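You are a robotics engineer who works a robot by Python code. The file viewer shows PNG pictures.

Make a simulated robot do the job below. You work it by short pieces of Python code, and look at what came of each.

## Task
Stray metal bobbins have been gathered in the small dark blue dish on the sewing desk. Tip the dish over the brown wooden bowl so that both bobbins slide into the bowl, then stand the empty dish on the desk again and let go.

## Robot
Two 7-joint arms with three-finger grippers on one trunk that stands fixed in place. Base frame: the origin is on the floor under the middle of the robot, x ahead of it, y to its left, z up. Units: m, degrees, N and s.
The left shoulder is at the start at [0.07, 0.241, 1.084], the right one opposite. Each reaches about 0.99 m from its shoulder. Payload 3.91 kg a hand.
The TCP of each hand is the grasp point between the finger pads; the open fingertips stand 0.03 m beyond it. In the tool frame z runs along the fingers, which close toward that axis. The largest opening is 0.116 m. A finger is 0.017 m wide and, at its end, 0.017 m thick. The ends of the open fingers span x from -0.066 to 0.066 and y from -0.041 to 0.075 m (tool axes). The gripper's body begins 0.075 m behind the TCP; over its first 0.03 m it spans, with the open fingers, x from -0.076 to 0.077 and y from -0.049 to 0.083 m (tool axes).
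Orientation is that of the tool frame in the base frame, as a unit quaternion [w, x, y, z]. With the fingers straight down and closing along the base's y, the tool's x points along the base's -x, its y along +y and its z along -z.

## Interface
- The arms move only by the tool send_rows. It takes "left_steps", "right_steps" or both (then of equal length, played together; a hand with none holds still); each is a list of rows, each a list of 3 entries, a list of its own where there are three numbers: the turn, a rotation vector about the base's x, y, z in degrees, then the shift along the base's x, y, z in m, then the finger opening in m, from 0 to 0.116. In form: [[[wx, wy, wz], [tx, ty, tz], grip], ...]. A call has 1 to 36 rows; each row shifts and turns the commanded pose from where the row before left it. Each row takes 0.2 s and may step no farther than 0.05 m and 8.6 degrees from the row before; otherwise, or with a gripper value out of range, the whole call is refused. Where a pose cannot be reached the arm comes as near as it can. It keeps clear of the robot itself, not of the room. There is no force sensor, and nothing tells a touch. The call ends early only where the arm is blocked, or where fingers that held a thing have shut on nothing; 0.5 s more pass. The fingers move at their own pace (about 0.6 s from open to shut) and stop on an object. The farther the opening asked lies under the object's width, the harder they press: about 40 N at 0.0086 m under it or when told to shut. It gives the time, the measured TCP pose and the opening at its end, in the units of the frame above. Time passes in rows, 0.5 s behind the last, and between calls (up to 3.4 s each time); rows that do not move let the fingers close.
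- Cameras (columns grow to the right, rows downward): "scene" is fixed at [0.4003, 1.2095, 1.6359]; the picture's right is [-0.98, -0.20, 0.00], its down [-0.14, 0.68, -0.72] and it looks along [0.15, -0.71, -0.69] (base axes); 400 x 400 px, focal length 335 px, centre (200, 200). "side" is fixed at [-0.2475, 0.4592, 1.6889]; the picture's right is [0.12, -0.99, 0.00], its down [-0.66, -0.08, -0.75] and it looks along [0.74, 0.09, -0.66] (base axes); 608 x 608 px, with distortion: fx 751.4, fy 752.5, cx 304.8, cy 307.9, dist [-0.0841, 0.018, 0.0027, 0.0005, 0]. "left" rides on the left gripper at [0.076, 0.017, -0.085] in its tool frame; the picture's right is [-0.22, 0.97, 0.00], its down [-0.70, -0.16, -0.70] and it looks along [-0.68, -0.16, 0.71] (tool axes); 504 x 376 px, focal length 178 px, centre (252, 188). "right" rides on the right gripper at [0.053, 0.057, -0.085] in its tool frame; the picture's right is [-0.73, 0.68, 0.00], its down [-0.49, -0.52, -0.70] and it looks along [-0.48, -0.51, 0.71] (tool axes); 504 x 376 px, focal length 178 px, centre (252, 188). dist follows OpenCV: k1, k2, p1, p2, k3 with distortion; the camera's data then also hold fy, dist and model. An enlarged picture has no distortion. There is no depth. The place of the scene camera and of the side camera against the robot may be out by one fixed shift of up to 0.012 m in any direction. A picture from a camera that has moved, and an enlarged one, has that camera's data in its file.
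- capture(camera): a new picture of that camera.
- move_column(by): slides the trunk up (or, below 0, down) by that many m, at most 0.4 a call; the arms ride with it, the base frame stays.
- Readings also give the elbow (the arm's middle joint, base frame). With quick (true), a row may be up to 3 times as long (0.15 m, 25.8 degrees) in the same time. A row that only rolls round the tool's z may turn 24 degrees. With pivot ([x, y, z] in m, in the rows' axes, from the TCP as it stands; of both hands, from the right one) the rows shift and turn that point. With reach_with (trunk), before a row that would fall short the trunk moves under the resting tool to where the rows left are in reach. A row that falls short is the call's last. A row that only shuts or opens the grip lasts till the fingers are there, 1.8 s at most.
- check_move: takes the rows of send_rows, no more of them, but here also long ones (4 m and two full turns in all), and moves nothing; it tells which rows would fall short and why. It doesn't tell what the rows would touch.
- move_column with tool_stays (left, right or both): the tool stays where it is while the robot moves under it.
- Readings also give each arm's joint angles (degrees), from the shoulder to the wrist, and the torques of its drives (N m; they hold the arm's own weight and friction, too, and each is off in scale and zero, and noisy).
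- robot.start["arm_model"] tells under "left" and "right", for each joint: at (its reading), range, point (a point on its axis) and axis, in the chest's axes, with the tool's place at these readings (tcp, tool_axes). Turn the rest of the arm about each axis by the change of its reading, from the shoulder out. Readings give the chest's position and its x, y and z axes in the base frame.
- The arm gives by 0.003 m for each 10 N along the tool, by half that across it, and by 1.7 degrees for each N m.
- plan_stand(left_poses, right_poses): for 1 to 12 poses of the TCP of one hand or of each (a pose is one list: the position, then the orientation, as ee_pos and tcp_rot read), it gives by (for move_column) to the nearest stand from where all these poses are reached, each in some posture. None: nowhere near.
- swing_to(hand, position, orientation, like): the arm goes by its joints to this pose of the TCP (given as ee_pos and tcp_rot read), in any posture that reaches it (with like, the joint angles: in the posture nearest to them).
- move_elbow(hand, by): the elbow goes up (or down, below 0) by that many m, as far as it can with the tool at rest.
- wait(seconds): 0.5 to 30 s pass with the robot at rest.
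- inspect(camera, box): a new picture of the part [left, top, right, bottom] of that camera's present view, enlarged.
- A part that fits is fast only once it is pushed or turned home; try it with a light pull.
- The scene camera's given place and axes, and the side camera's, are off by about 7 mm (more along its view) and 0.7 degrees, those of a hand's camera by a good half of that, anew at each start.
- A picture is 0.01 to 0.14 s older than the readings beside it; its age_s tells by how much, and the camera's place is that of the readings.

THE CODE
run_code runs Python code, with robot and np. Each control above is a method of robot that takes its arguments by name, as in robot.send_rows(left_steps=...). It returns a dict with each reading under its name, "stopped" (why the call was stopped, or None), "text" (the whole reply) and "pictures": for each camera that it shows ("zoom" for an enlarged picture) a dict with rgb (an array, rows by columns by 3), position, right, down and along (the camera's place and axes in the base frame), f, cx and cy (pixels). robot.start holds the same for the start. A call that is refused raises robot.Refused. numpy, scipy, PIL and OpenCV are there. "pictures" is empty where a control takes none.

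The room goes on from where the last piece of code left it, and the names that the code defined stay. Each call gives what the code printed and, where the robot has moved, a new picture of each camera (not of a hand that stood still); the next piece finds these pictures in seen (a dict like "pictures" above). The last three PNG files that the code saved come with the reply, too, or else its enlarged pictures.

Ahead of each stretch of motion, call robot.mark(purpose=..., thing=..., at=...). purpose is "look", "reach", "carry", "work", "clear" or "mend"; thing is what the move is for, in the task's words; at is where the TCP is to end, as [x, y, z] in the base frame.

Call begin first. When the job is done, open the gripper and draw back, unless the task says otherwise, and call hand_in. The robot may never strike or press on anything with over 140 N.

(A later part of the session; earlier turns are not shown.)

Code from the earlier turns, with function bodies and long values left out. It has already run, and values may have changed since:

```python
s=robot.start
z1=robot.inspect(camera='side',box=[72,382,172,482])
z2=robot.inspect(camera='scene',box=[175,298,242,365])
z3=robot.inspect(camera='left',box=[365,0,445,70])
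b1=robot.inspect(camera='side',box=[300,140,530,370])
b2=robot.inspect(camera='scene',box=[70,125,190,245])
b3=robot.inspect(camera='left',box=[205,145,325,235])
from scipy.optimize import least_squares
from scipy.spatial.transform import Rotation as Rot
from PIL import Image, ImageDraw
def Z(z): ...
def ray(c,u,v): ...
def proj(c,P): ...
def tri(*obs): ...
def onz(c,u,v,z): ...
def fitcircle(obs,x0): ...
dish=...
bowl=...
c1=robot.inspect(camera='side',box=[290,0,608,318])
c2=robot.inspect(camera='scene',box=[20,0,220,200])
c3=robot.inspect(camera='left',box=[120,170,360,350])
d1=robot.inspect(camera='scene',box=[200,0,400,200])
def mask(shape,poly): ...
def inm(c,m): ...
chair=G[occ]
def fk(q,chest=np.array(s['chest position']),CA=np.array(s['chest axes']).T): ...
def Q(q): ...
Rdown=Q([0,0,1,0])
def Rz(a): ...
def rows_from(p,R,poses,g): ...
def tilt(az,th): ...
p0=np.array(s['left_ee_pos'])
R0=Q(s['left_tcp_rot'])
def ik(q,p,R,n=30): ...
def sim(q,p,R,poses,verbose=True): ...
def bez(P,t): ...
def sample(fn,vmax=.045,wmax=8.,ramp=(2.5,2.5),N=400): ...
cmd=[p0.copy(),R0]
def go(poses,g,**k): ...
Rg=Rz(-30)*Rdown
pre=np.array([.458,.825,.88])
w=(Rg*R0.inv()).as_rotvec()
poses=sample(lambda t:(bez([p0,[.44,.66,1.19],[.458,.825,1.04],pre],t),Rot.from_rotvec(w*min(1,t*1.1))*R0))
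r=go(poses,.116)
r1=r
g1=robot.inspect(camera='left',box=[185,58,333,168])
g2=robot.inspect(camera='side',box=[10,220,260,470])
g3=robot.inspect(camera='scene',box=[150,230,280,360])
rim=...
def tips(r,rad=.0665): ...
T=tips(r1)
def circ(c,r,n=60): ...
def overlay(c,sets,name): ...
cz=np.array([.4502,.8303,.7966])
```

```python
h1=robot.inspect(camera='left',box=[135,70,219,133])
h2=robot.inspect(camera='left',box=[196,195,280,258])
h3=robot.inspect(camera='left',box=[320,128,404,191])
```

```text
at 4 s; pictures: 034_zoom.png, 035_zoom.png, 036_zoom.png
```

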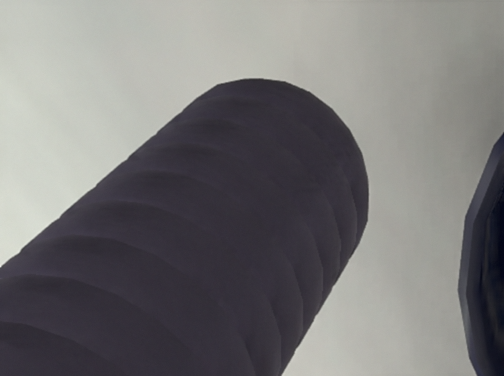

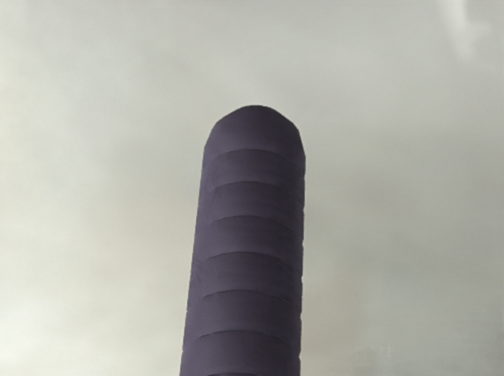

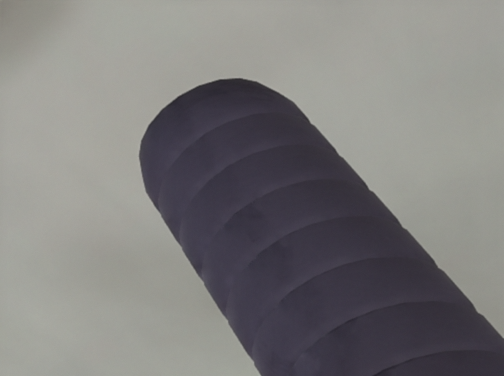

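```python
L1=seen['left']
def adj(c,e):
    B=np.c_[c['right'],c['down'],c['along']];B2=B@Rot.from_rotvec(e[3:]).as_matrix()
    o=dict(c);o['position']=c['position']+B@e[:3];o['right'],o['down'],o['along']=B2.T;return o
def segdist(p,d,a,b):
    u=b-a;M=np.eye(3)-np.outer(d,d);A=M@(a-p);U=M@u;t=np.clip(-A@U/(U@U),0,1);return np.linalg.norm(A+t*U)
up1=-Q(r1['left_tcp_rot']).apply([0,0,.1]);T0=tips(s)
sil=[(Z(h1),2,[(0,268),(100,183),(200,97),(255,78),(330,108),(368,185),(355,250),(315,320),(282,370)]),
(Z(h2),1,[(181,370),(192,260),(203,160),(220,118),(253,105),(290,120),(305,160),(303,260),(301,370)]),
(Z(h3),0,[(258,372),(205,280),(150,198),(140,150),(175,100),(230,78),(290,100),(370,190),(500,335)]),
(L1,2,[(20,213),(113,246)]),(L1,1,[(220,328),(244,328)]),(L1,0,[(431,297),(493,286)])]
# cams: 0 side, 1 scene, 2 left
known=[(0,Z(c1),60,354,T0[0]),(1,Z(d1),116,211,T0[0]),(0,Z(c1),241,426,T0[2]),(1,Z(d1),170,177,T0[2]),(1,Z(d1),76,168,T0[1]),(0,Z(g2),365,391,T[1]),(0,Z(g2),225,506,T[2]),(1,Z(g3),121,329,T[0])]
ties=[[(0,Z(z1),270,338),(1,Z(z2),205,247),(2,Z(z3),241,170),(2,Z(g1),262,154)],
[(0,Z(z1),363,316),(1,Z(z2),192,196),(2,Z(z3),185,209),(2,Z(g1),232,224)],
[(0,Z(b1),226,328),(1,Z(b2),208,216),(2,Z(b3),284,156)],
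[(0,Z(b1),163,185),(1,Z(b2),154,169),(2,Z(b3),355,246)],
[(0,Z(b1),134,116),(1,Z(b2),61,175),(2,Z(b3),391,298)],
[(0,Z(b1),41,382),(1,Z(b2),192,332),(2,Z(b3),411,82)],
[(0,Z(b1),517,418),(1,Z(b2),290,135),(2,Z(b3),77,146)],
[(0,Z(c1),89,261),(1,Z(c2),73,330),(2,Z(c3),400,146)]]
def res(x):
    E=x[:18].reshape(3,6);D=x[18:22];B=x[22:26];o=[]
    o+=list((E/np.array([[.005,.005,.008,.008,.008,.008]]*2+[[.003,.003,.005,.005,.005,.005]])).ravel())
    for c,i,pts in sil:
        c=adj(c,E[2]);o+=[(segdist(*ray(c,u,v),T[i],T[i]+up1)-.0085)/.0004 for u,v in pts]
    for k,c,u,v,P in known:
        p,d=ray(adj(c,E[k]),u,v);o+=list(np.cross(P-p,d)/.0012)
    for t in ties:
        ob=[(adj(c,E[k]),u,v) for k,c,u,v in t];X,_=tri(*ob)
        for a in ob:
            p,d=ray(*a);o+=list(np.cross(X-p,d)/.0012)
    for k,(c,pts) in zip((0,1,2,2),dish+[(Z(g1),rim)]):
        c=adj(c,E[k]);o+=[(np.linalg.norm(onz(c,u,v,D[2])[:2]-D[:2])-D[3])/.0015 for u,v in pts]
    for k,(c,pts) in zip((0,1,2),bowl):
        c=adj(c,E[k]);o+=[(np.linalg.norm(onz(c,u,v,B[2])[:2]-B[:2])-B[3])/.002 for u,v in pts]
    return np.array(o)
sol=least_squares(res,np.r_[np.zeros(18),.458,.825,.797,.045,.848,.332,.936,.094],x_scale=.01)
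E=sol.x[:18].reshape(3,6);D=sol.x[18:22];B=sol.x[22:]
print(E,D,B,sol.fun.std())
for t in ties:print(tri(*[(adj(c,E[k]),u,v) for k,c,u,v in t]))
print('drawer bl',tri((adj(Z(b1),E[0]),41,478),(adj(Z(b2),E[1]),204,390),(adj(Z(b3),E[2]),394,36)))
bot=[(adj(Z(z1),E[0]),[(168,421),(200,455),(250,475),(300,478),(350,470),(400,448),(445,414),(475,372)]),(adj(Z(z2),E[1]),[(125,290),(160,317),(200,326),(240,318),(275,291)]),(adj(Z(g1),E[2]),[(160,64),(195,41),(232,31),(268,31),(305,42),(338,65)])]
o=least_squares(lambda x:[np.linalg.norm(onz(c,u,v,x[0])[:2]-D[:2])-x[1] for c,p in bot for u,v in p],[.76,.043]);print('bottom',o.x,o.fun.std())
```

```text
[[ 0.0017  0.0001 -0.0029 -0.0018  0.0049  0.0031]
 [ 0.004   0.0042 -0.0107  0.0022 -0.0025 -0.0082]
 [-0.0072 -0.0054 -0.0018  0.0034  0.0015 -0.0009]] [0.4533 0.8256 0.7913 0.0457] [0.8537 0.3239 0.9266 0.0957] 0.5041281003883944
(array([0.4479, 0.8364, 0.7667]), array([0.0003, 0.0004, 0.0003, 0.0006]))
(array([0.4581, 0.8146, 0.7665]), array([0.0003, 0.0004, 0.0003, 0.0004]))
(array([0.7951, 0.4372, 0.8785]), array([0.0005, 0.0004, 0.0008]))
(array([0.8169, 0.4853, 0.9755]), array([0.0009, 0.0001, 0.0009]))
(array([0.8984, 0.5107, 0.9743]), array([0.0001, 0.0001, 0.0001]))
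(array([0.7702, 0.5592, 0.839 ]), array([0.0011, 0.0017, 0.0028]))
(array([0.7739, 0.2404, 0.8378]), array([0.0001, 0.0001, 0.    ]))
(array([0.9688, 0.5428, 1.0355]), array([0.0011, 0.0003, 0.0014]))
drawer bl (array([0.773 , 0.5589, 0.7518]), array([0.0017, 0.0007, 0.0023]))
bottom [0.7595 0.0428] 0.00024844291730040434
at 4 s; pictures: none, as the robot has not moved
```

```python
cmd[0]=np.array(r1['left_ee_pos']);a=cmd[0].copy()
grasp=np.array([.454,.8257,.794])
robot.mark(purpose='reach',thing='small dark blue dish',at=list(grasp))
poses=sample(lambda t:(bez([a,[grasp[0],grasp[1],.85],grasp],t),Rg),vmax=.03,ramp=(2,3))
r2=go(poses+[poses[-1]],[.116]*len(poses)+[.082])
i1=robot.inspect(camera='side',box=[47,345,197,495])
```

```text
6 rows None
time_s: 6.5
left_ee_pos: [0.4535, 0.8261, 0.7918]
left_tcp_rot: [0.001, 0.259, 0.966, -0.002]
left_width: 0.0883
left_joint angles: [118.9, 40.9, -45.6, 57.0, 47.7, -70.2, -80.5]
left_joint torques: [20.86, -10.37, -3.69, -8.89, 0.22, -0.12, -0.17]
left_elbow: [0.3143, 0.5009, 1.1921]
right_ee_pos: [0.6131, -0.2391, 1.1345]
right_tcp_rot: [0.0, 0.0, 1.0, -0.002]
right_width: 0.1161
right_joint angles: [154.9, 23.8, 27.4, 84.6, -1.2, -99.1, 53.0]
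right_joint torques: [19.6, -4.97, 7.7, -9.68, -0.04, -0.1, -0.07]
right_elbow: [0.2428, -0.378, 1.3828]
left joints allow a turn about the tool's z of: [130.0, -250.0]
trunk travel left (down, up): [-0.621, 0.219]
chest position: [0.0058, 0.0024, 1.084]
chest axes: [[1.0, 0.0, -0.0041], [0.0, 1.0, -0.0019], [0.0041, 0.0019, 1.0]]
at 7 s; pictures: scene, left, side, 038_zoom.png
```

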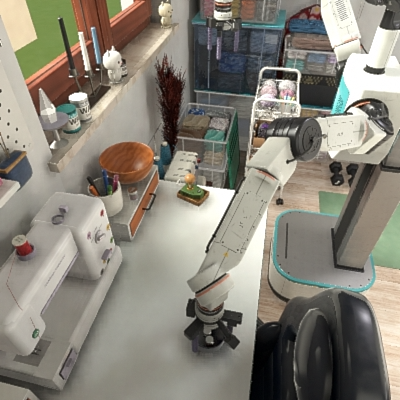

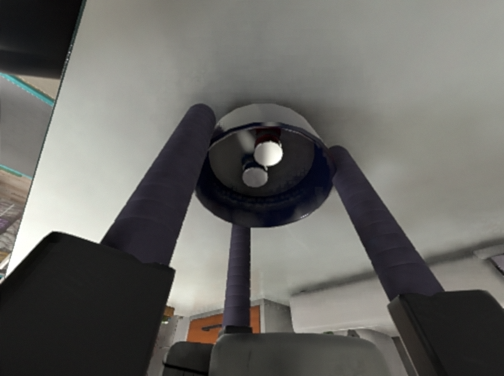

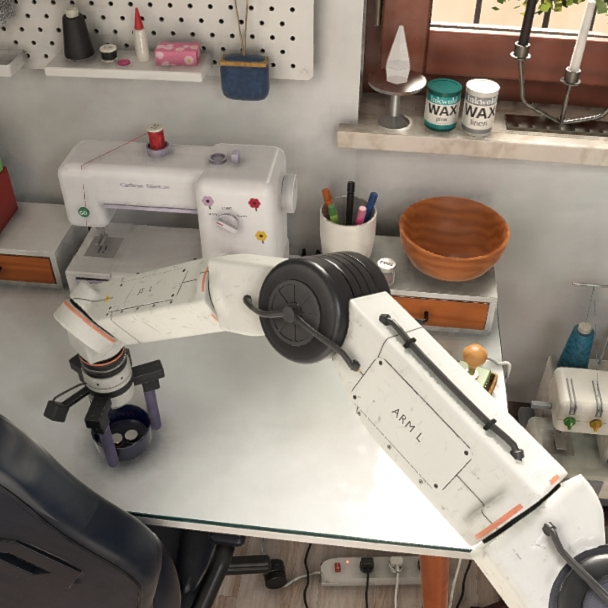

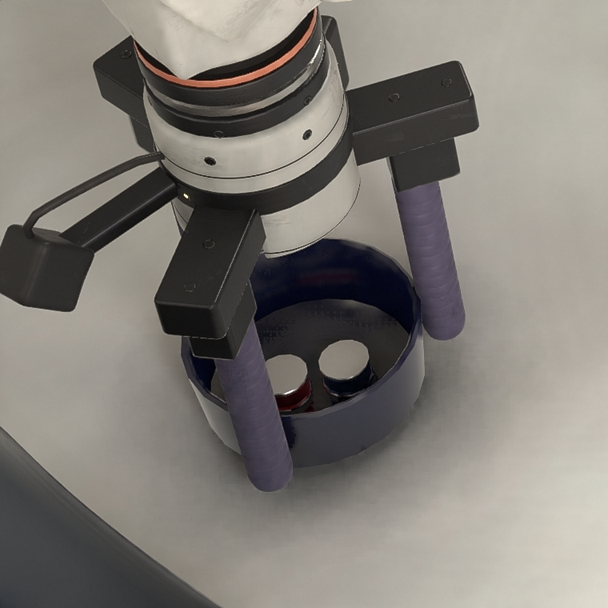

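```python
def toolpts():
    P=[]
    for z in (0,.02,.039):P.append(circ([0,0,z],.046,24))
    for a in np.radians([90,210,330]):
        e=np.array([np.cos(a),np.sin(a),0]);n=np.array([-np.sin(a),np.cos(a),0])
        for z in np.arange(-.075,.031,.015):P.append(circ(e*.053+[0,0,z],.0085,8))
        P.append(np.array([e*rr+n*w+[0,0,z] for rr in (.04,.07) for w in (-.014,.014) for z in (-.075,-.088,-.1)]))
        P.append(np.array([e*rr+n*w+[0,0,z] for rr in np.arange(.035,.086,.01) for w in (-.015,.015) for z in (-.097,-.11,-.125)]))
    for z in np.arange(-.17,-.07,.01):P.append(circ([0,0,z],.037,24))
    for z,rr in ((-.18,.045),(-.19,.055),(-.21,.065),(-.23,.065),(-.26,.06),(-.29,.03)):P.append(circ([0,0,z],rr,24))
    P.append(np.array([[.088+i,.02+j,-.097+k] for i in(-.025,.025) for j in(-.02,.02) for k in(-.022,.022)]))
    return np.vstack(P)
TP=toolpts()
Bc=np.array([.852,.326,.930]);BR=.094
def boxd(P,lo,hi):return np.linalg.norm(np.maximum(0,np.maximum(np.array(lo)-P,P-np.array(hi))),axis=1).min()
def clear(p,R):
    P=p+R.apply(TP);rho=np.linalg.norm(P[:,:2]-Bc[:2],axis=1)
    bw=min(np.hypot(rho-rr,P[:,2]-(Bc[2]-dz)).min() for rr,dz in ((.096,0),(.09,0),(.09,.02),(.083,.04),(.068,.06),(.04,.08)))
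    return dict(bowl=bw,drawer=boxd(P,[.765,.238,.7],[.97,.565,.845]),sill=boxd(P,[.958,-1,1.005],[1.2,.55,1.2]),pens=boxd(P,[.795,.46,.8],[.91,.57,.985]),knob=boxd(P,[.61,.265,.7],[.655,.31,.855]))
def pour(az,th,sx,h):
    d=np.array([np.cos(np.radians(az)),np.sin(np.radians(az)),0]);R=tilt(az,th)*Rz(az-270)*Rdown
    return Bc+d*sx+[0,0,h]-R.apply([0,-.044,0]),R
for sx in (0,-.012):
  for th in (60,75,90,100,110,120,130,140):
    for h in np.arange(0,.2,.003):
        c=clear(*pour(240,th,sx,h))
        if c['bowl']>.018 and c['drawer']>.02 and (pour(240,th,sx,h)[0]+pour(240,th,sx,h)[1].apply([0,-.03,-(.094-sx)/np.sin(np.radians(th))]))[2]>Bc[2]:break
    print(sx,th,round(h,3),pour(240,th,sx,h)[0],{k:round(float(v),3) for k,v in c.items()})
```

```text
0 60 0.0 [0.863  0.3451 0.9681] {'bowl': 0.024, 'drawer': 0.064, 'sill': 0.051, 'pens': 0.055, 'knob': 0.148}
0 75 0.003 [0.8577 0.3359 0.9755] {'bowl': 0.019, 'drawer': 0.076, 'sill': 0.048, 'pens': 0.067, 'knob': 0.127}
0 90 0.021 [0.852 0.326 0.995] {'bowl': 0.018, 'drawer': 0.096, 'sill': 0.047, 'pens': 0.078, 'knob': 0.115}
0 100 0.036 [0.8482 0.3194 1.0093] {'bowl': 0.018, 'drawer': 0.093, 'sill': 0.048, 'pens': 0.084, 'knob': 0.112}
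0 110 0.057 [0.8445 0.313  1.0283] {'bowl': 0.019, 'drawer': 0.09, 'sill': 0.048, 'pens': 0.09, 'knob': 0.114}
0 120 0.078 [0.841  0.3069 1.0461] {'bowl': 0.02, 'drawer': 0.069, 'sill': 0.05, 'pens': 0.102, 'knob': 0.108}
0 130 0.102 [0.8379 0.3015 1.0657] {'bowl': 0.019, 'drawer': 0.05, 'sill': 0.053, 'pens': 0.12, 'knob': 0.098}
0 140 0.132 [0.8351 0.2968 1.0903] {'bowl': 0.019, 'drawer': 0.035, 'sill': 0.055, 'pens': 0.143, 'knob': 0.093}
-0.012 60 0.006 [0.869  0.3554 0.9741] {'bowl': 0.019, 'drawer': 0.07, 'sill': 0.042, 'pens': 0.045, 'knob': 0.156}
-0.012 75 0.0 [0.8637 0.3463 0.9725] {'bowl': 0.018, 'drawer': 0.073, 'sill': 0.043, 'pens': 0.056, 'knob': 0.128}
-0.012 90 0.027 [0.858  0.3364 1.001 ] {'bowl': 0.019, 'drawer': 0.101, 'sill': 0.041, 'pens': 0.068, 'knob': 0.123}
-0.012 100 0.045 [0.8542 0.3298 1.0183] {'bowl': 0.019, 'drawer': 0.1, 'sill': 0.041, 'pens': 0.074, 'knob': 0.122}
-0.012 110 0.063 [0.8505 0.3234 1.0343] {'bowl': 0.019, 'drawer': 0.084, 'sill': 0.042, 'pens': 0.082, 'knob': 0.119}
-0.012 120 0.084 [0.847  0.3173 1.0521] {'bowl': 0.02, 'drawer': 0.065, 'sill': 0.044, 'pens': 0.096, 'knob': 0.108}
-0.012 130 0.108 [0.8439 0.3119 1.0717] {'bowl': 0.02, 'drawer': 0.047, 'sill': 0.047, 'pens': 0.117, 'knob': 0.097}
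-0.012 140 0.189 [0.8411 0.3072 1.1473] {'bowl': 0.018, 'drawer': 0.072, 'sill': 0.049, 'pens': 0.148, 'knob': 0.116}
at 7 s; pictures: none, as the robot has not moved
```

```python
from scipy.interpolate import PchipInterpolator
AZ=240
TH=[20,45,70,90,100,110,120,130,140]
PP=PchipInterpolator(TH,[[.805,.342,1.008],[.840,.330,1.002],[.853,.328,1.0],[.854,.329,1.005],[.851,.326,1.015],[.848,.320,1.031],[.845,.314,1.049],[.842,.309,1.069],[.838,.302,1.094]])
def tip(th):return PP(th),tilt(AZ,th)*Rg
cmd[0]=np.array([.4537,.826,.793]);g0=cmd[0].copy()
def sm(x):x=np.clip(x,0,1);return x*x*(3-2*x)
def carry(t):return bez([g0,g0+[0,0,.19],[.61,.44,1.02],PP(20)],t),tilt(AZ,20*np.clip((t-.72)/.28,0,1)**1.5)*Rg
pc=sample(carry,vmax=.042,ramp=(4,3))
pt=[tip(t) for t in (30,40,50,60,70,80,90,100,110,120,130,140)]
print(len(pc))
print(robot.check_move(left_steps=rows_from(cmd[0],cmd[1],pc+pt,.082))['text'])
for p,R in pc[-8:]+pt:print(p,{k:round(float(v),3) for k,v in clear(p,R).items()})
_=sim(np.array(r2['left_joint angles']),cmd[0],cmd[1],pc[1::3]+pt)
```

```text
20
every row is in reach
[0.6326 0.5038 1.0009] {'bowl': 0.136, 'drawer': 0.146, 'sill': 0.261, 'pens': 0.117, 'knob': 0.182}
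[0.6568 0.4724 1.0048] {'bowl': 0.103, 'drawer': 0.136, 'sill': 0.237, 'pens': 0.093, 'knob': 0.161}
[0.6824 0.4421 1.0076] {'bowl': 0.073, 'drawer': 0.129, 'sill': 0.215, 'pens': 0.067, 'knob': 0.144}
[0.7098 0.4133 1.0094] {'bowl': 0.047, 'drawer': 0.126, 'sill': 0.194, 'pens': 0.049, 'knob': 0.134}
[0.7392 0.3864 1.01  ] {'bowl': 0.037, 'drawer': 0.122, 'sill': 0.171, 'pens': 0.029, 'knob': 0.132}
[0.7708 0.3623 1.0096] {'bowl': 0.031, 'drawer': 0.116, 'sill': 0.14, 'pens': 0.04, 'knob': 0.14}
[0.7933 0.3482 1.0087] {'bowl': 0.029, 'drawer': 0.112, 'sill': 0.117, 'pens': 0.054, 'knob': 0.148}
[0.805 0.342 1.008] {'bowl': 0.03, 'drawer': 0.111, 'sill': 0.105, 'pens': 0.06, 'knob': 0.153}
[0.8221 0.3357 1.005 ] {'bowl': 0.033, 'drawer': 0.103, 'sill': 0.085, 'pens': 0.067, 'knob': 0.163}
[0.8354 0.3311 1.0028] {'bowl': 0.035, 'drawer': 0.098, 'sill': 0.069, 'pens': 0.07, 'knob': 0.174}
[0.8437 0.3294 1.0014] {'bowl': 0.04, 'drawer': 0.096, 'sill': 0.059, 'pens': 0.072, 'knob': 0.182}
[0.8499 0.3284 1.0004] {'bowl': 0.044, 'drawer': 0.096, 'sill': 0.051, 'pens': 0.074, 'knob': 0.167}
[0.853 0.328 1.   ] {'bowl': 0.045, 'drawer': 0.099, 'sill': 0.047, 'pens': 0.076, 'knob': 0.152}
[0.8537 0.3285 1.0014] {'bowl': 0.038, 'drawer': 0.104, 'sill': 0.045, 'pens': 0.076, 'knob': 0.137}
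[0.854 0.329 1.005] {'bowl': 0.027, 'drawer': 0.106, 'sill': 0.045, 'pens': 0.075, 'knob': 0.124}
[0.851 0.326 1.015] {'bowl': 0.018, 'drawer': 0.098, 'sill': 0.044, 'pens': 0.078, 'knob': 0.117}
[0.848 0.32  1.031] {'bowl': 0.017, 'drawer': 0.085, 'sill': 0.044, 'pens': 0.084, 'knob': 0.118}
[0.845 0.314 1.049] {'bowl': 0.018, 'drawer': 0.065, 'sill': 0.046, 'pens': 0.098, 'knob': 0.107}
[0.842 0.309 1.069] {'bowl': 0.018, 'drawer': 0.048, 'sill': 0.048, 'pens': 0.117, 'knob': 0.096}
[0.838 0.302 1.094] {'bowl': 0.013, 'drawer': 0.035, 'sill': 0.052, 'pens': 0.141, 'knob': 0.093}
[121.  39. -47.  57.  47. -73. -79.] el [0.31 0.49 1.21] wr [0.46 0.82 1.05] e 0.000
[132.  28. -52.  68.  47. -76. -74.] el [0.32 0.44 1.28] wr [0.48 0.76 1.13] e 0.000
[136.  15. -50.  77.  48. -77. -67.] el [0.33 0.36 1.32] wr [0.53 0.67 1.19] e 0.000
[137.   5. -45.  79.  51. -80. -57.] el [0.34 0.3  1.34] wr [0.59 0.57 1.21] e 0.000
[135.  -2. -39.  74.  54. -85. -44.] el [0.35 0.25 1.33] wr [0.66 0.47 1.23] e 0.000
[129. -11. -38.  64.  54. -82. -33.] el [0.37 0.19 1.29] wr [0.72 0.36 1.23] e 0.000
[121. -16. -41.  52.  51. -79. -24.] el [0.39 0.16 1.25] wr [0.77 0.28 1.22] e 0.000
[118. -21. -46.  54.  47. -71. -23.] el [0.39 0.13 1.23] wr [0.77 0.24 1.2 ] e 0.000
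[118. -23. -43.  57.  32. -61. -17.] el [0.39 0.12 1.23] wr [0.76 0.21 1.18] e 0.010
[120. -23. -34.  59.   7. -54.  -3.] el [0.38 0.11 1.24] wr [0.76 0.19 1.15] e 0.007
[120. -23. -27.  61. -17. -52.  15.] el [0.38 0.11 1.23] wr [0.75 0.16 1.11] e 0.005
[119. -23. -23.  62. -36. -55.  32.] el [0.39 0.11 1.22] wr [0.75 0.15 1.08] e 0.002
[117. -23. -21.  63. -50. -61.  47.] el [0.39 0.11 1.21] wr [0.74 0.14 1.04] e 0.001
[113. -23. -21.  62. -59. -69.  58.] el [0.4  0.11 1.19] wr [0.74 0.13 1.  ] e 0.000
[110. -23. -22.  61. -65. -79.  67.] el [0.4  0.11 1.17] wr [0.74 0.13 0.98] e 0.000
[107. -23. -24.  59. -67. -88.  74.] el [0.41 0.11 1.16] wr [0.74 0.14 0.95] e 0.000
[104. -23. -27.  57. -68. -96.  79.] el [0.41 0.11 1.14] wr [0.75 0.15 0.94] e 0.000
[ 100.  -22.  -32.   53.  -69. -104.   83.] el [0.42 0.12 1.12] wr [0.76 0.16 0.92] e 0.000
[  97.  -21.  -37.   50.  -69. -111.   87.] el [0.42 0.12 1.1 ] wr [0.77 0.18 0.92] e 0.000
at 7 s; pictures: scene, side
```

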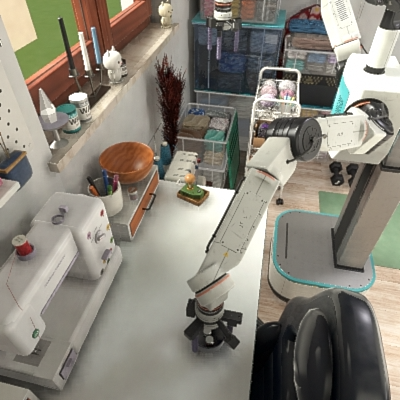

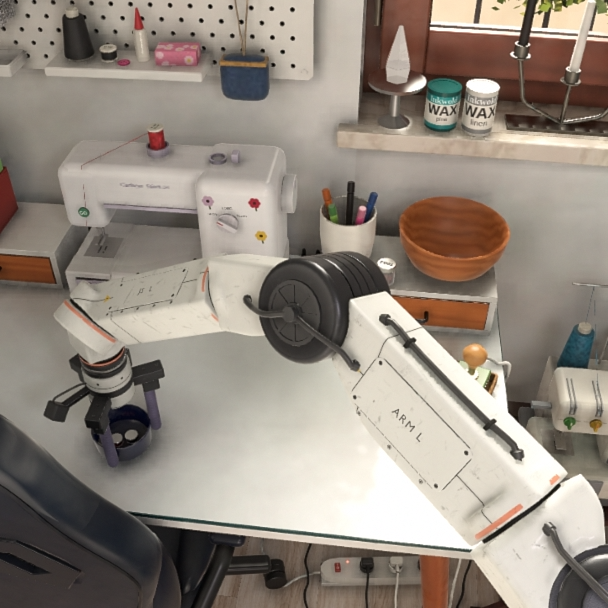

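```python
def carry(t):return bez([g0,g0+[0,0,.19],[.60,.40,1.03],PP(20)],t),tilt(AZ,20*np.clip((t-.74)/.26,0,1)**1.5)*Rg
pc=sample(carry,vmax=.042,ramp=(4,3))
ck=robot.check_move(left_steps=rows_from(cmd[0],cmd[1],pc+pt,.082));print(ck['text'])
if ck['text'].startswith('every row'):
    robot.mark(purpose='carry',thing='small dark blue dish',at=list(map(float,PP(20))))
    r3=go(pc,.082)
    j1=robot.inspect(camera='side',box=[310,60,560,310])
    j2=robot.inspect(camera='scene',box=[70,50,220,200])
```

```text
every row is in reach
20 rows None
time_s: 11.7
left_ee_pos: [0.8071, 0.3425, 1.0056]
left_tcp_rot: [0.046, 0.254, 0.952, 0.165]
left_width: 0.0883
left_joint angles: [122.3, -15.3, -39.6, 53.7, 49.7, -78.4, -24.1]
left_joint torques: [33.68, 1.04, -6.7, -8.65, -0.12, 0.11, -0.17]
left_elbow: [0.3882, 0.1682, 1.2549]
right_ee_pos: [0.6143, -0.2408, 1.1331]
right_tcp_rot: [0.0, 0.0, 1.0, -0.001]
right_width: 0.1161
right_joint angles: [155.1, 23.7, 27.4, 84.8, -1.2, -99.1, 53.2]
right_joint torques: [19.09, -5.62, 7.63, -9.53, -0.06, -0.01, -0.08]
right_elbow: [0.2411, -0.3763, 1.3826]
left joints allow a turn about the tool's z of: [190.0, -200.0]
trunk travel left (down, up): [-0.621, 0.219]
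chest position: [0.0054, -0.0, 1.0829]
chest axes: [[1.0, 0.0, -0.0049], [0.0, 1.0, 0.0002], [0.0049, -0.0002, 1.0]]
at 12 s; pictures: scene, left, side, 044_zoom.png, 045_zoom.png
```

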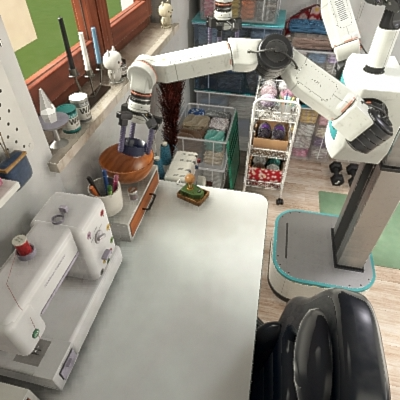

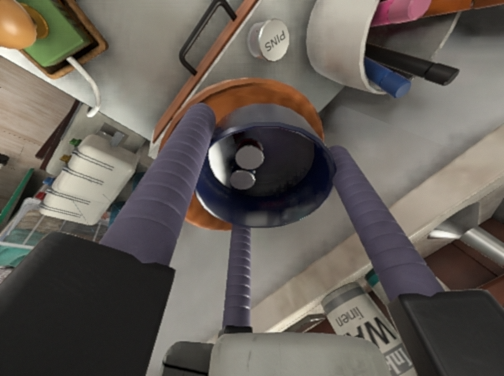

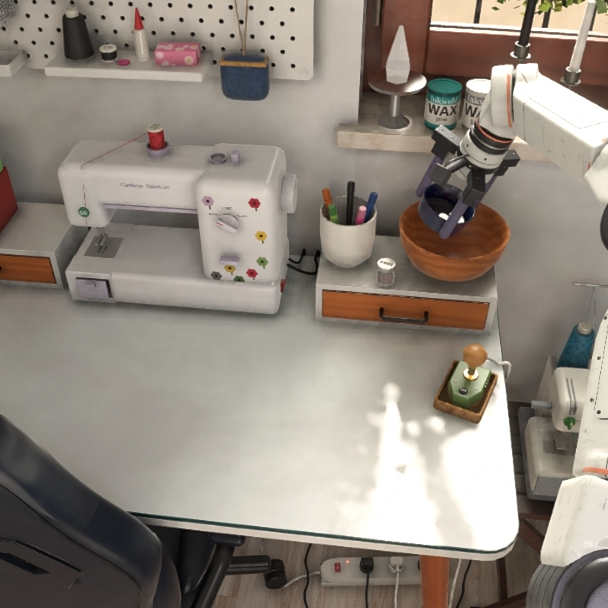

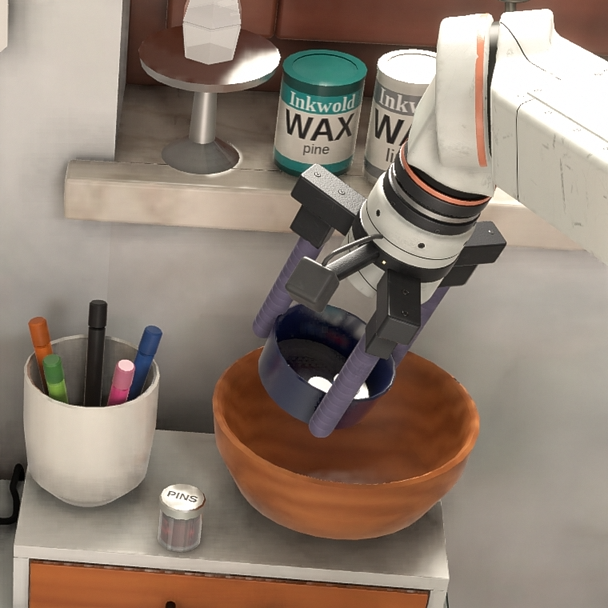

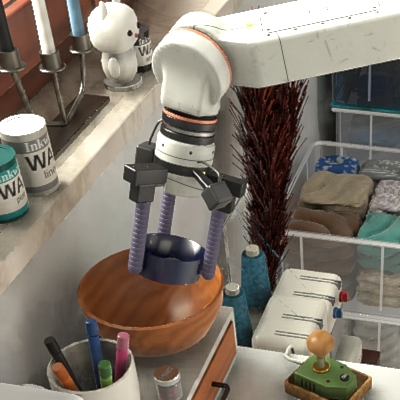

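```python
k1=robot.inspect(camera='left',box=[100,15,400,240])
T3=tips(r3,.0527)
overlay(adj(Z(k1),E[2]),[circ(B[:3],B[3]),np.array([[.7951,.4372,.8785]]),T3],'o1.png')
overlay(adj(Z(j1),E[0]),[circ(B[:3],B[3]),T3,circ(r3['left_ee_pos'],0,1)+Q(r3['left_tcp_rot']).apply(circ([0,0,0],.0455))],'o2.png')
overlay(adj(Z(j2),E[1]),[circ(B[:3],B[3]),T3,circ(r3['left_ee_pos'],0,1)+Q(r3['left_tcp_rot']).apply(circ([0,0,0],.0455))],'o3.png')
ths=[23,28,35,42,49,56,63,70,77,83,89,94,98,101.5,104.5,107,109.5,112,114.5,117,119,120]
off=np.array(r3['left_ee_pos'])-PP(20);print(off)
cmd[0]=np.array(r3['left_ee_pos'])
pt=[(PP(t)+off*max(0,1-(t-20)/40),tip(t)[1]) for t in ths]
print(robot.check_move(left_steps=rows_from(cmd[0],cmd[1],pt,.082))['text'])
```

```text
[ 0.0021  0.0005 -0.0024]
every row is in reach
at 12 s; pictures: scene, side, o1.png, o2.png, o3.png
```

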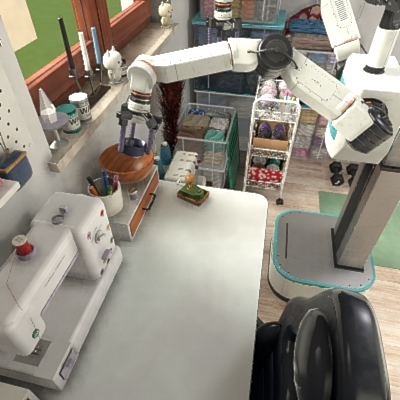

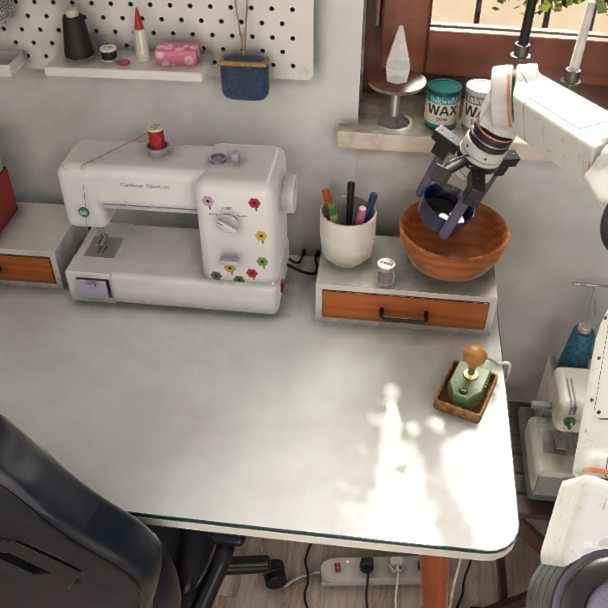

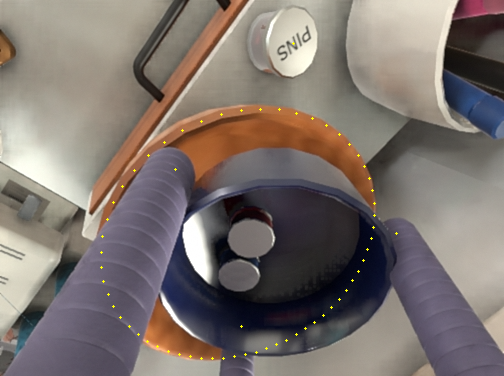

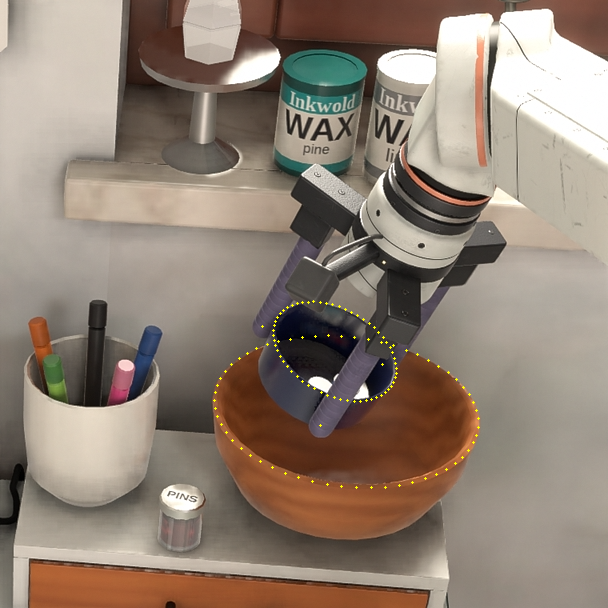

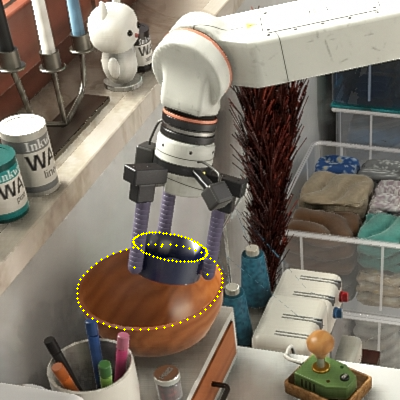

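```python
robot.mark(purpose='work',thing='small dark blue dish, tipped over the brown wooden bowl',at=list(map(float,PP(120))))
r4=go(pt,.082)
j1=robot.inspect(camera='side',box=[370,120,570,320])
j2=robot.inspect(camera='scene',box=[85,90,185,190])
j3=robot.inspect(camera='left',box=[0,40,340,300])
```

```text
22 rows None
time_s: 20.1
left_ee_pos: [0.8438, 0.3136, 1.0498]
left_tcp_rot: [0.224, 0.13, 0.482, 0.837]
left_width: 0.0883
left_joint angles: [108.7, -6.8, 4.1, 59.3, -88.6, -117.5, 84.3]
left_joint torques: [33.58, 0.21, -0.14, -9.19, -0.63, -1.41, -0.15]
left_elbow: [0.428, 0.1949, 1.1707]
right_ee_pos: [0.6144, -0.2411, 1.133]
right_tcp_rot: [0.0, 0.0, 1.0, -0.001]
right_width: 0.1161
right_joint angles: [155.2, 23.8, 27.4, 84.9, -1.2, -99.0, 53.2]
right_joint torques: [19.2, -5.36, 7.86, -9.82, -0.08, -0.07, -0.07]
right_elbow: [0.2411, -0.3763, 1.3826]
left joints allow a turn about the tool's z of: [250.0, -90.0]
trunk travel left (down, up): [-0.621, 0.219]
chest position: [0.0056, -0.0002, 1.0833]
chest axes: [[1.0, 0.0, -0.0051], [0.0, 1.0, 0.0004], [0.0051, -0.0004, 1.0]]
at 20 s; pictures: scene, left, side, 051_zoom.png, 052_zoom.png, 053_zoom.png
```

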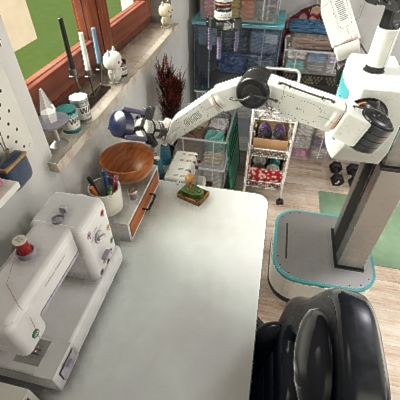

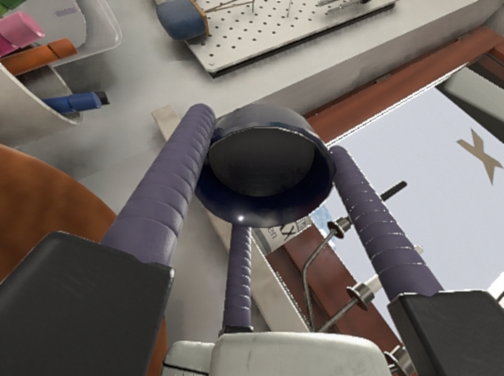

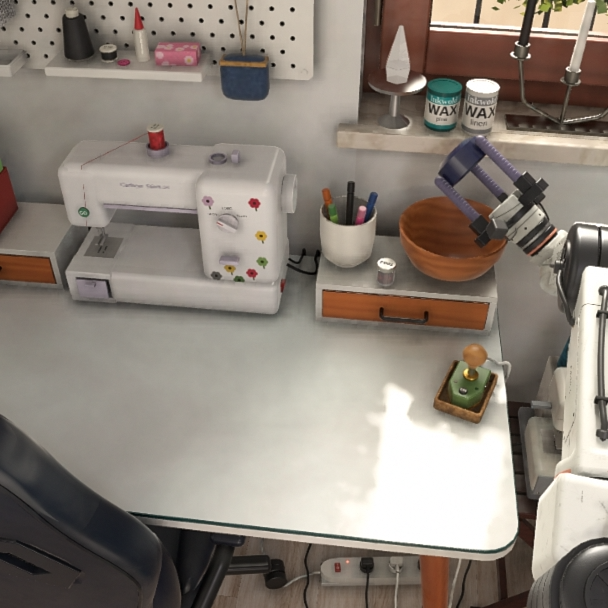

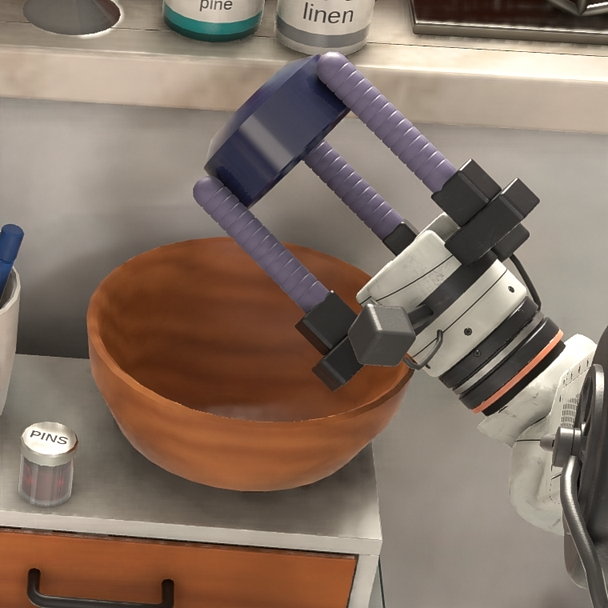

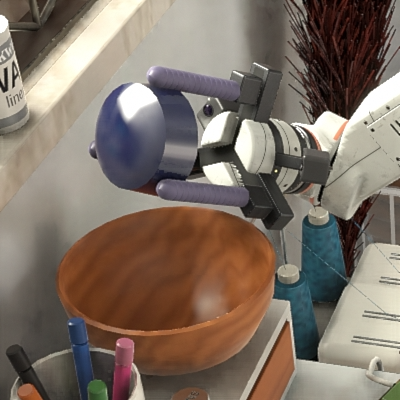

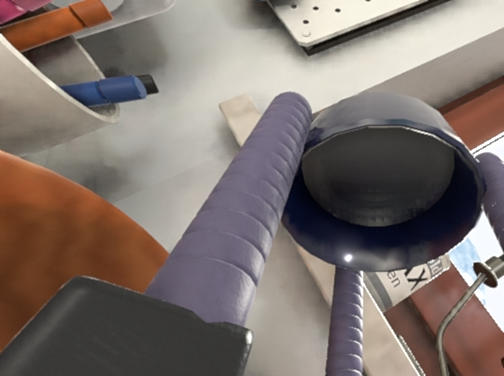

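```python
Lc=adj(seen['left'],E[2]);p4=np.array(r4['left_ee_pos']);R4=Q(r4['left_tcp_rot'])
im=Image.fromarray(np.array(Lc['rgb']).astype(np.uint8)).resize((1008,752));dr=ImageDraw.Draw(im)
for th,col in ((100,'red'),(85,'yellow'),(70,'lime'),(55,'cyan'),(40,'magenta')):
    p,R=tip(th);W=circ([.8537,.324,.852],.04)
    uv=proj(Lc,p4+R4.apply(R.inv().apply(W-p)))*2
    dr.line([tuple(x) for x in uv],fill=col,width=2)
    print(th,p+R.apply(R4.inv().apply(Lc['position']-p4)))
im.save('o1.png')
```

```text
100 [0.7375 0.294  1.0122]
85 [0.7415 0.2987 1.0222]
70 [0.7445 0.3046 1.0398]
55 [0.745  0.3165 1.0586]
40 [0.7419 0.3336 1.0745]
at 20 s; pictures: o1.png
```

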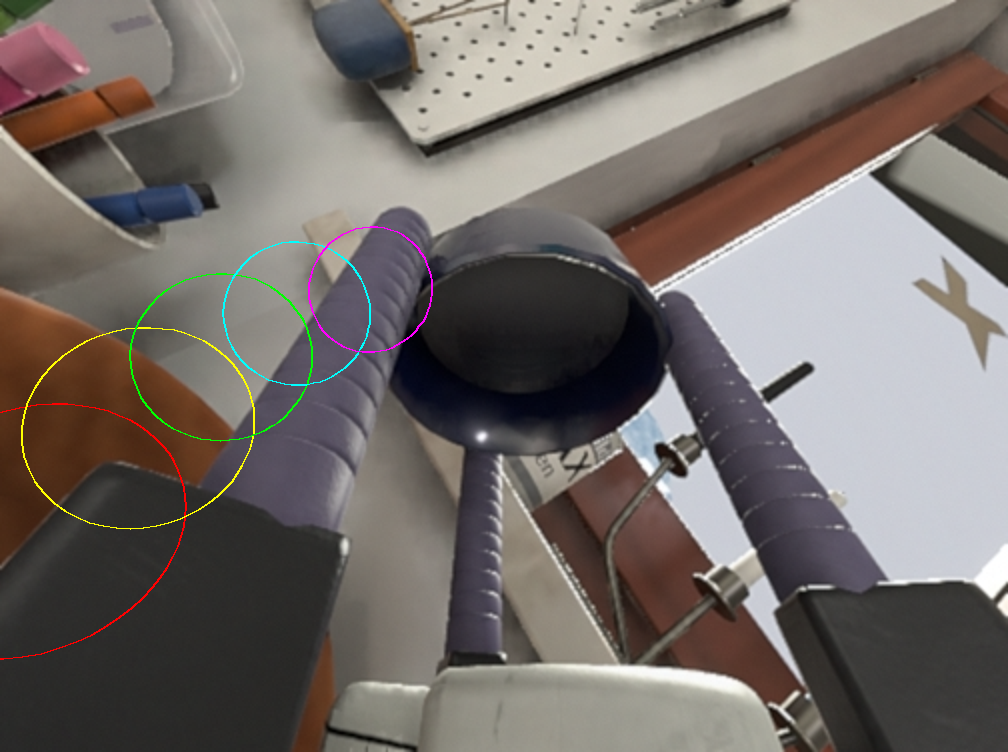

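```python
mid=np.array([.822,.338,1.048]);THM=64
cmd[0]=p4.copy()
pb=sample(lambda t:(bez([p4,[.84,.325,1.05],mid],t),tilt(AZ,120+(THM-120)*t)*Rg),ramp=(2.5,2))
place=np.array([.4537,.826,.7925])
def home(t):return bez([mid,[.62,.43,1.045],place+[0,0,.19],place+[0,0,.012]],t),tilt(AZ,THM*np.clip(1-t/.36,0,1)**1.8)*Rg
ph=sample(home,vmax=.042,ramp=(2,4))
print(len(pb),len(ph))
print(proj(Lc,p4+R4.apply(pb[-1][1].inv().apply(np.array([.8537,.324,.852])-mid)))*2)
cl=[clear(p,R) for p,R in pb+ph];print({k:round(min(c[k] for c in cl),3) for k in cl[0]})
ck=robot.check_move(left_steps=rows_from(cmd[0],cmd[1],pb+ph,.082));print(ck['text'])
if ck['text'].startswith('every row') and min(min(c.values()) for c in cl)>.015:
    robot.mark(purpose='carry',thing='empty small dark blue dish',at=list(map(float,place)))
    r5=go(pb,.082)
    j3=robot.inspect(camera='left',box=[20,95,220,245])
```

```text
9 22
[[264.1049 360.7029]]
{'bowl': np.float64(0.024), 'drawer': np.float64(0.076), 'sill': np.float64(0.048), 'pens': np.float64(0.047), 'knob': np.float64(0.113)}
every row is in reach
9 rows None
time_s: 22.4
left_ee_pos: [0.8219, 0.339, 1.0485]
left_tcp_rot: [0.139, 0.221, 0.819, 0.511]
left_width: 0.0883
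left_joint angles: [128.2, 12.1, 28.8, 72.4, -74.3, -89.5, 46.9]
left_joint torques: [31.04, -0.75, 5.55, -9.48, -0.95, -0.99, -0.24]
left_elbow: [0.3763, 0.3037, 1.2912]
right_ee_pos: [0.6144, -0.2407, 1.1331]
right_tcp_rot: [0.0, 0.0, 1.0, -0.001]
right_width: 0.1161
right_joint angles: [155.1, 23.7, 27.4, 84.7, -1.1, -99.1, 53.1]
right_joint torques: [19.18, -5.54, 7.75, -9.83, -0.14, 0.01, -0.08]
right_elbow: [0.2435, -0.3736, 1.3875]
left joints allow a turn about the tool's z of: [220.0, -130.0]
trunk travel left (down, up): [-0.621, 0.219]
chest position: [0.0052, 0.0002, 1.0829]
chest axes: [[1.0, 0.0, -0.0048], [0.0, 1.0, 0.0], [0.0048, 0.0, 1.0]]
at 22 s; pictures: scene, left, side, 057_zoom.png
```

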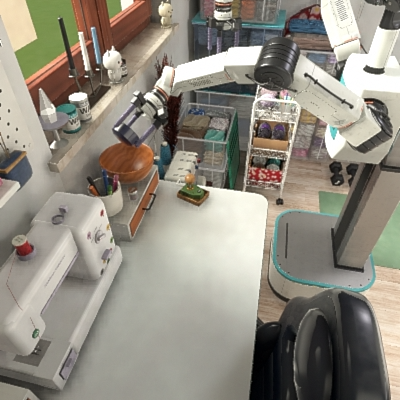

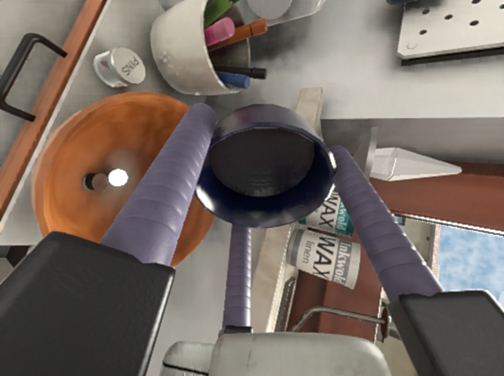

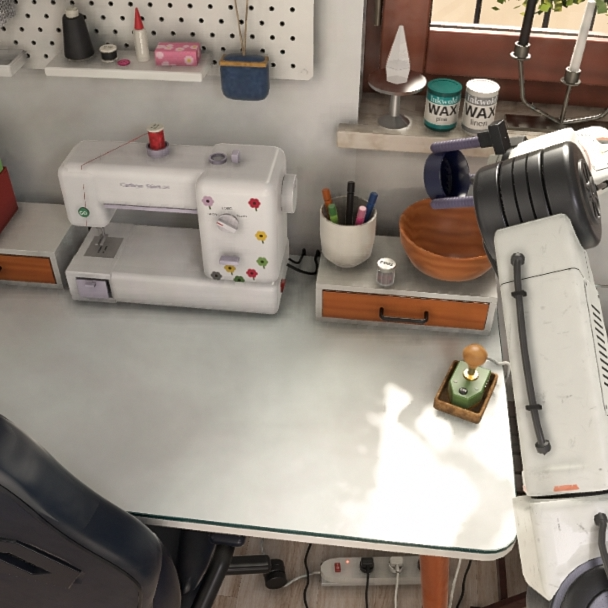

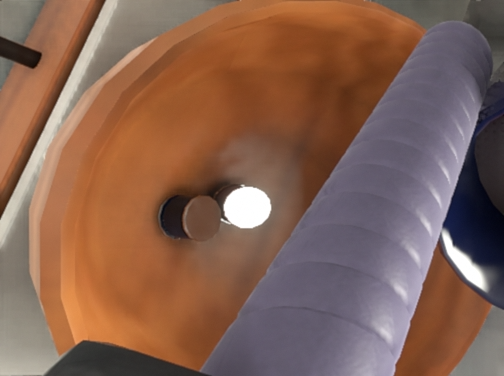

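```python
place=np.array([.4542,.826,.7912])
def home(t):return bez([mid,[.62,.43,1.045],place+[0,0,.19],place+[0,0,.007]],t),tilt(AZ,THM*np.clip(1-t/.36,0,1)**1.8)*Rg
ph=sample(home,vmax=.042,ramp=(2,4))+[(place+[0,0,.0025],Rg),(place,Rg)]
qs=sim(np.array(r5['left_joint angles']),cmd[0],cmd[1],ph,False)
def armchair(q):
    P=fk(q)[2];A=np.vstack([np.linspace(P[1],P[3],10),np.linspace(P[3],P[4],4),np.linspace(P[4],P[5],10)])
    return np.linalg.norm(A[:,None]-chair[None],axis=2).min()
dm=min(armchair(q) for q in qs);print('chair',dm,qs[-1].round())
ck=robot.check_move(left_steps=rows_from(cmd[0],cmd[1],ph,.082));print(ck['text'])
if ck['text'].startswith('every row') and dm>.1:
    robot.mark(purpose='carry',thing='empty small dark blue dish',at=list(map(float,place)))
    r6=go(ph,.082)
    i2=robot.inspect(camera='side',box=[47,345,197,495])
```

```text
chair 0.10625137900829726 [129.  81.  29.  56. -46. -89. -35.]
every row is in reach
24 rows None
time_s: 27.7
left_ee_pos: [0.4532, 0.8283, 0.7917]
left_tcp_rot: [0.001, 0.259, 0.966, -0.003]
left_width: 0.0883
left_joint angles: [132.6, 81.8, 26.3, 56.2, -46.2, -90.0, -34.5]
left_joint torques: [13.08, -17.81, 9.93, -2.74, 0.39, -0.17, -0.27]
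left_elbow: [0.1375, 0.6039, 1.1082]
right_ee_pos: [0.6136, -0.2396, 1.1341]
right_tcp_rot: [0.0, 0.0, 1.0, -0.002]
right_width: 0.1161
right_joint angles: [154.9, 23.8, 27.4, 84.5, -1.1, -99.2, 53.0]
right_joint torques: [18.79, -5.52, 7.85, -10.02, -0.04, -0.09, -0.07]
right_elbow: [0.2415, -0.3765, 1.3847]
left joints allow a turn about the tool's z of: [140.0, -240.0]
trunk travel left (down, up): [-0.621, 0.219]
chest position: [0.004, 0.0027, 1.0837]
chest axes: [[1.0, 0.0001, -0.0033], [-0.0001, 1.0, -0.0021], [0.0033, 0.0021, 1.0]]
at 28 s; pictures: scene, left, side, 061_zoom.png
```

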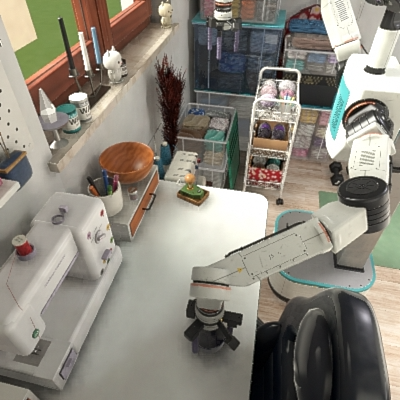

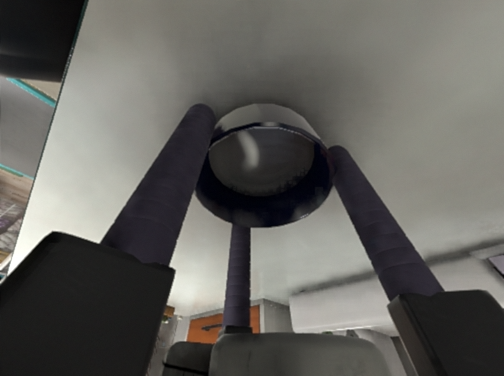

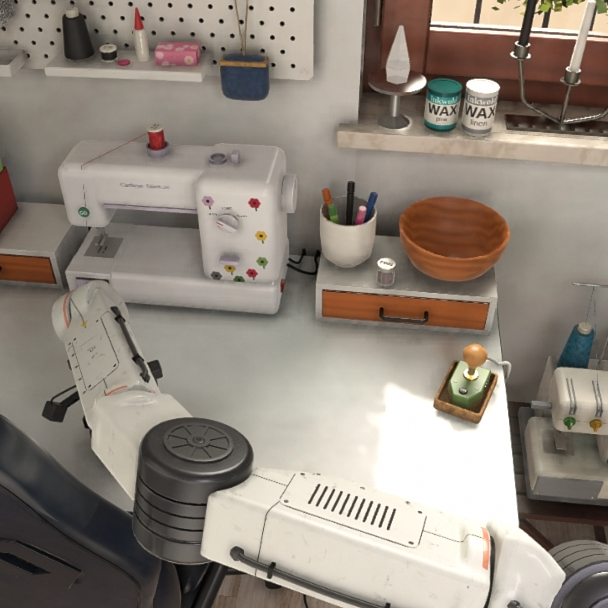

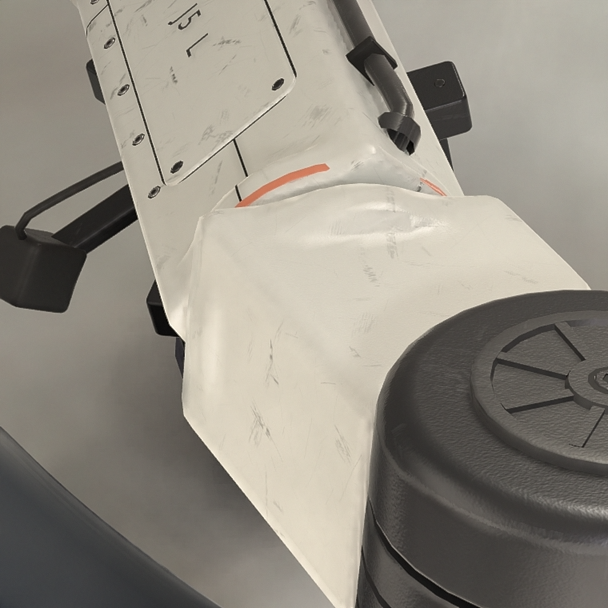

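```python
end=np.array([.485,.77,.98])
pr=[(place,Rg)]+sample(lambda t:(bez([place,place+[0,0,.10],place+[0,0,.14],end],t),Rg),vmax=.04,ramp=(3,2.5))
qs=sim(np.array(r6['left_joint angles']),cmd[0],cmd[1],pr,False)
dm=[round(armchair(q),3) for q in qs];print(dm)
ck=robot.check_move(left_steps=rows_from(cmd[0],cmd[1],pr,.116));print(ck['text'])
if ck['text'].startswith('every row') and min(dm)>.1:
    robot.mark(purpose='clear',thing='empty small dark blue dish',at=list(map(float,end)))
    r7=go(pr,.116)
    robot.inspect(camera='scene',box=[175,298,242,365])
    robot.inspect(camera='side',box=[300,140,530,370])
```

```text
[np.float64(0.108), np.float64(0.108), np.float64(0.111), np.float64(0.117), np.float64(0.126), np.float64(0.139), np.float64(0.156), np.float64(0.17), np.float64(0.178)]
every row is in reach
9 rows None
time_s: 30.2
left_ee_pos: [0.485, 0.7729, 0.9808]
left_tcp_rot: [0.001, 0.259, 0.966, -0.003]
left_width: 0.1159
left_joint angles: [152.5, 79.1, 32.3, 62.5, -41.3, -121.5, -9.8]
left_joint torques: [15.75, -21.54, 11.09, -0.44, 0.23, -0.16, -0.14]
left_elbow: [0.1352, 0.6006, 1.1469]
right_ee_pos: [0.6138, -0.2392, 1.1341]
right_tcp_rot: [0.0, 0.0, 1.0, -0.002]
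right_width: 0.1161
right_joint angles: [154.9, 23.8, 27.4, 84.6, -1.3, -99.0, 53.0]
right_joint torques: [19.67, -5.3, 7.62, -9.61, -0.08, -0.05, -0.08]
right_elbow: [0.2405, -0.3798, 1.3841]
left joints allow a turn about the tool's z of: [160.0, -240.0]
trunk travel left (down, up): [-0.621, 0.219]
chest position: [0.0038, 0.0028, 1.0851]
chest axes: [[1.0, 0.0001, -0.0036], [-0.0001, 1.0, -0.002], [0.0036, 0.002, 1.0]]
at 30 s; pictures: scene, left, side, 065_zoom.png, 066_zoom.png
```

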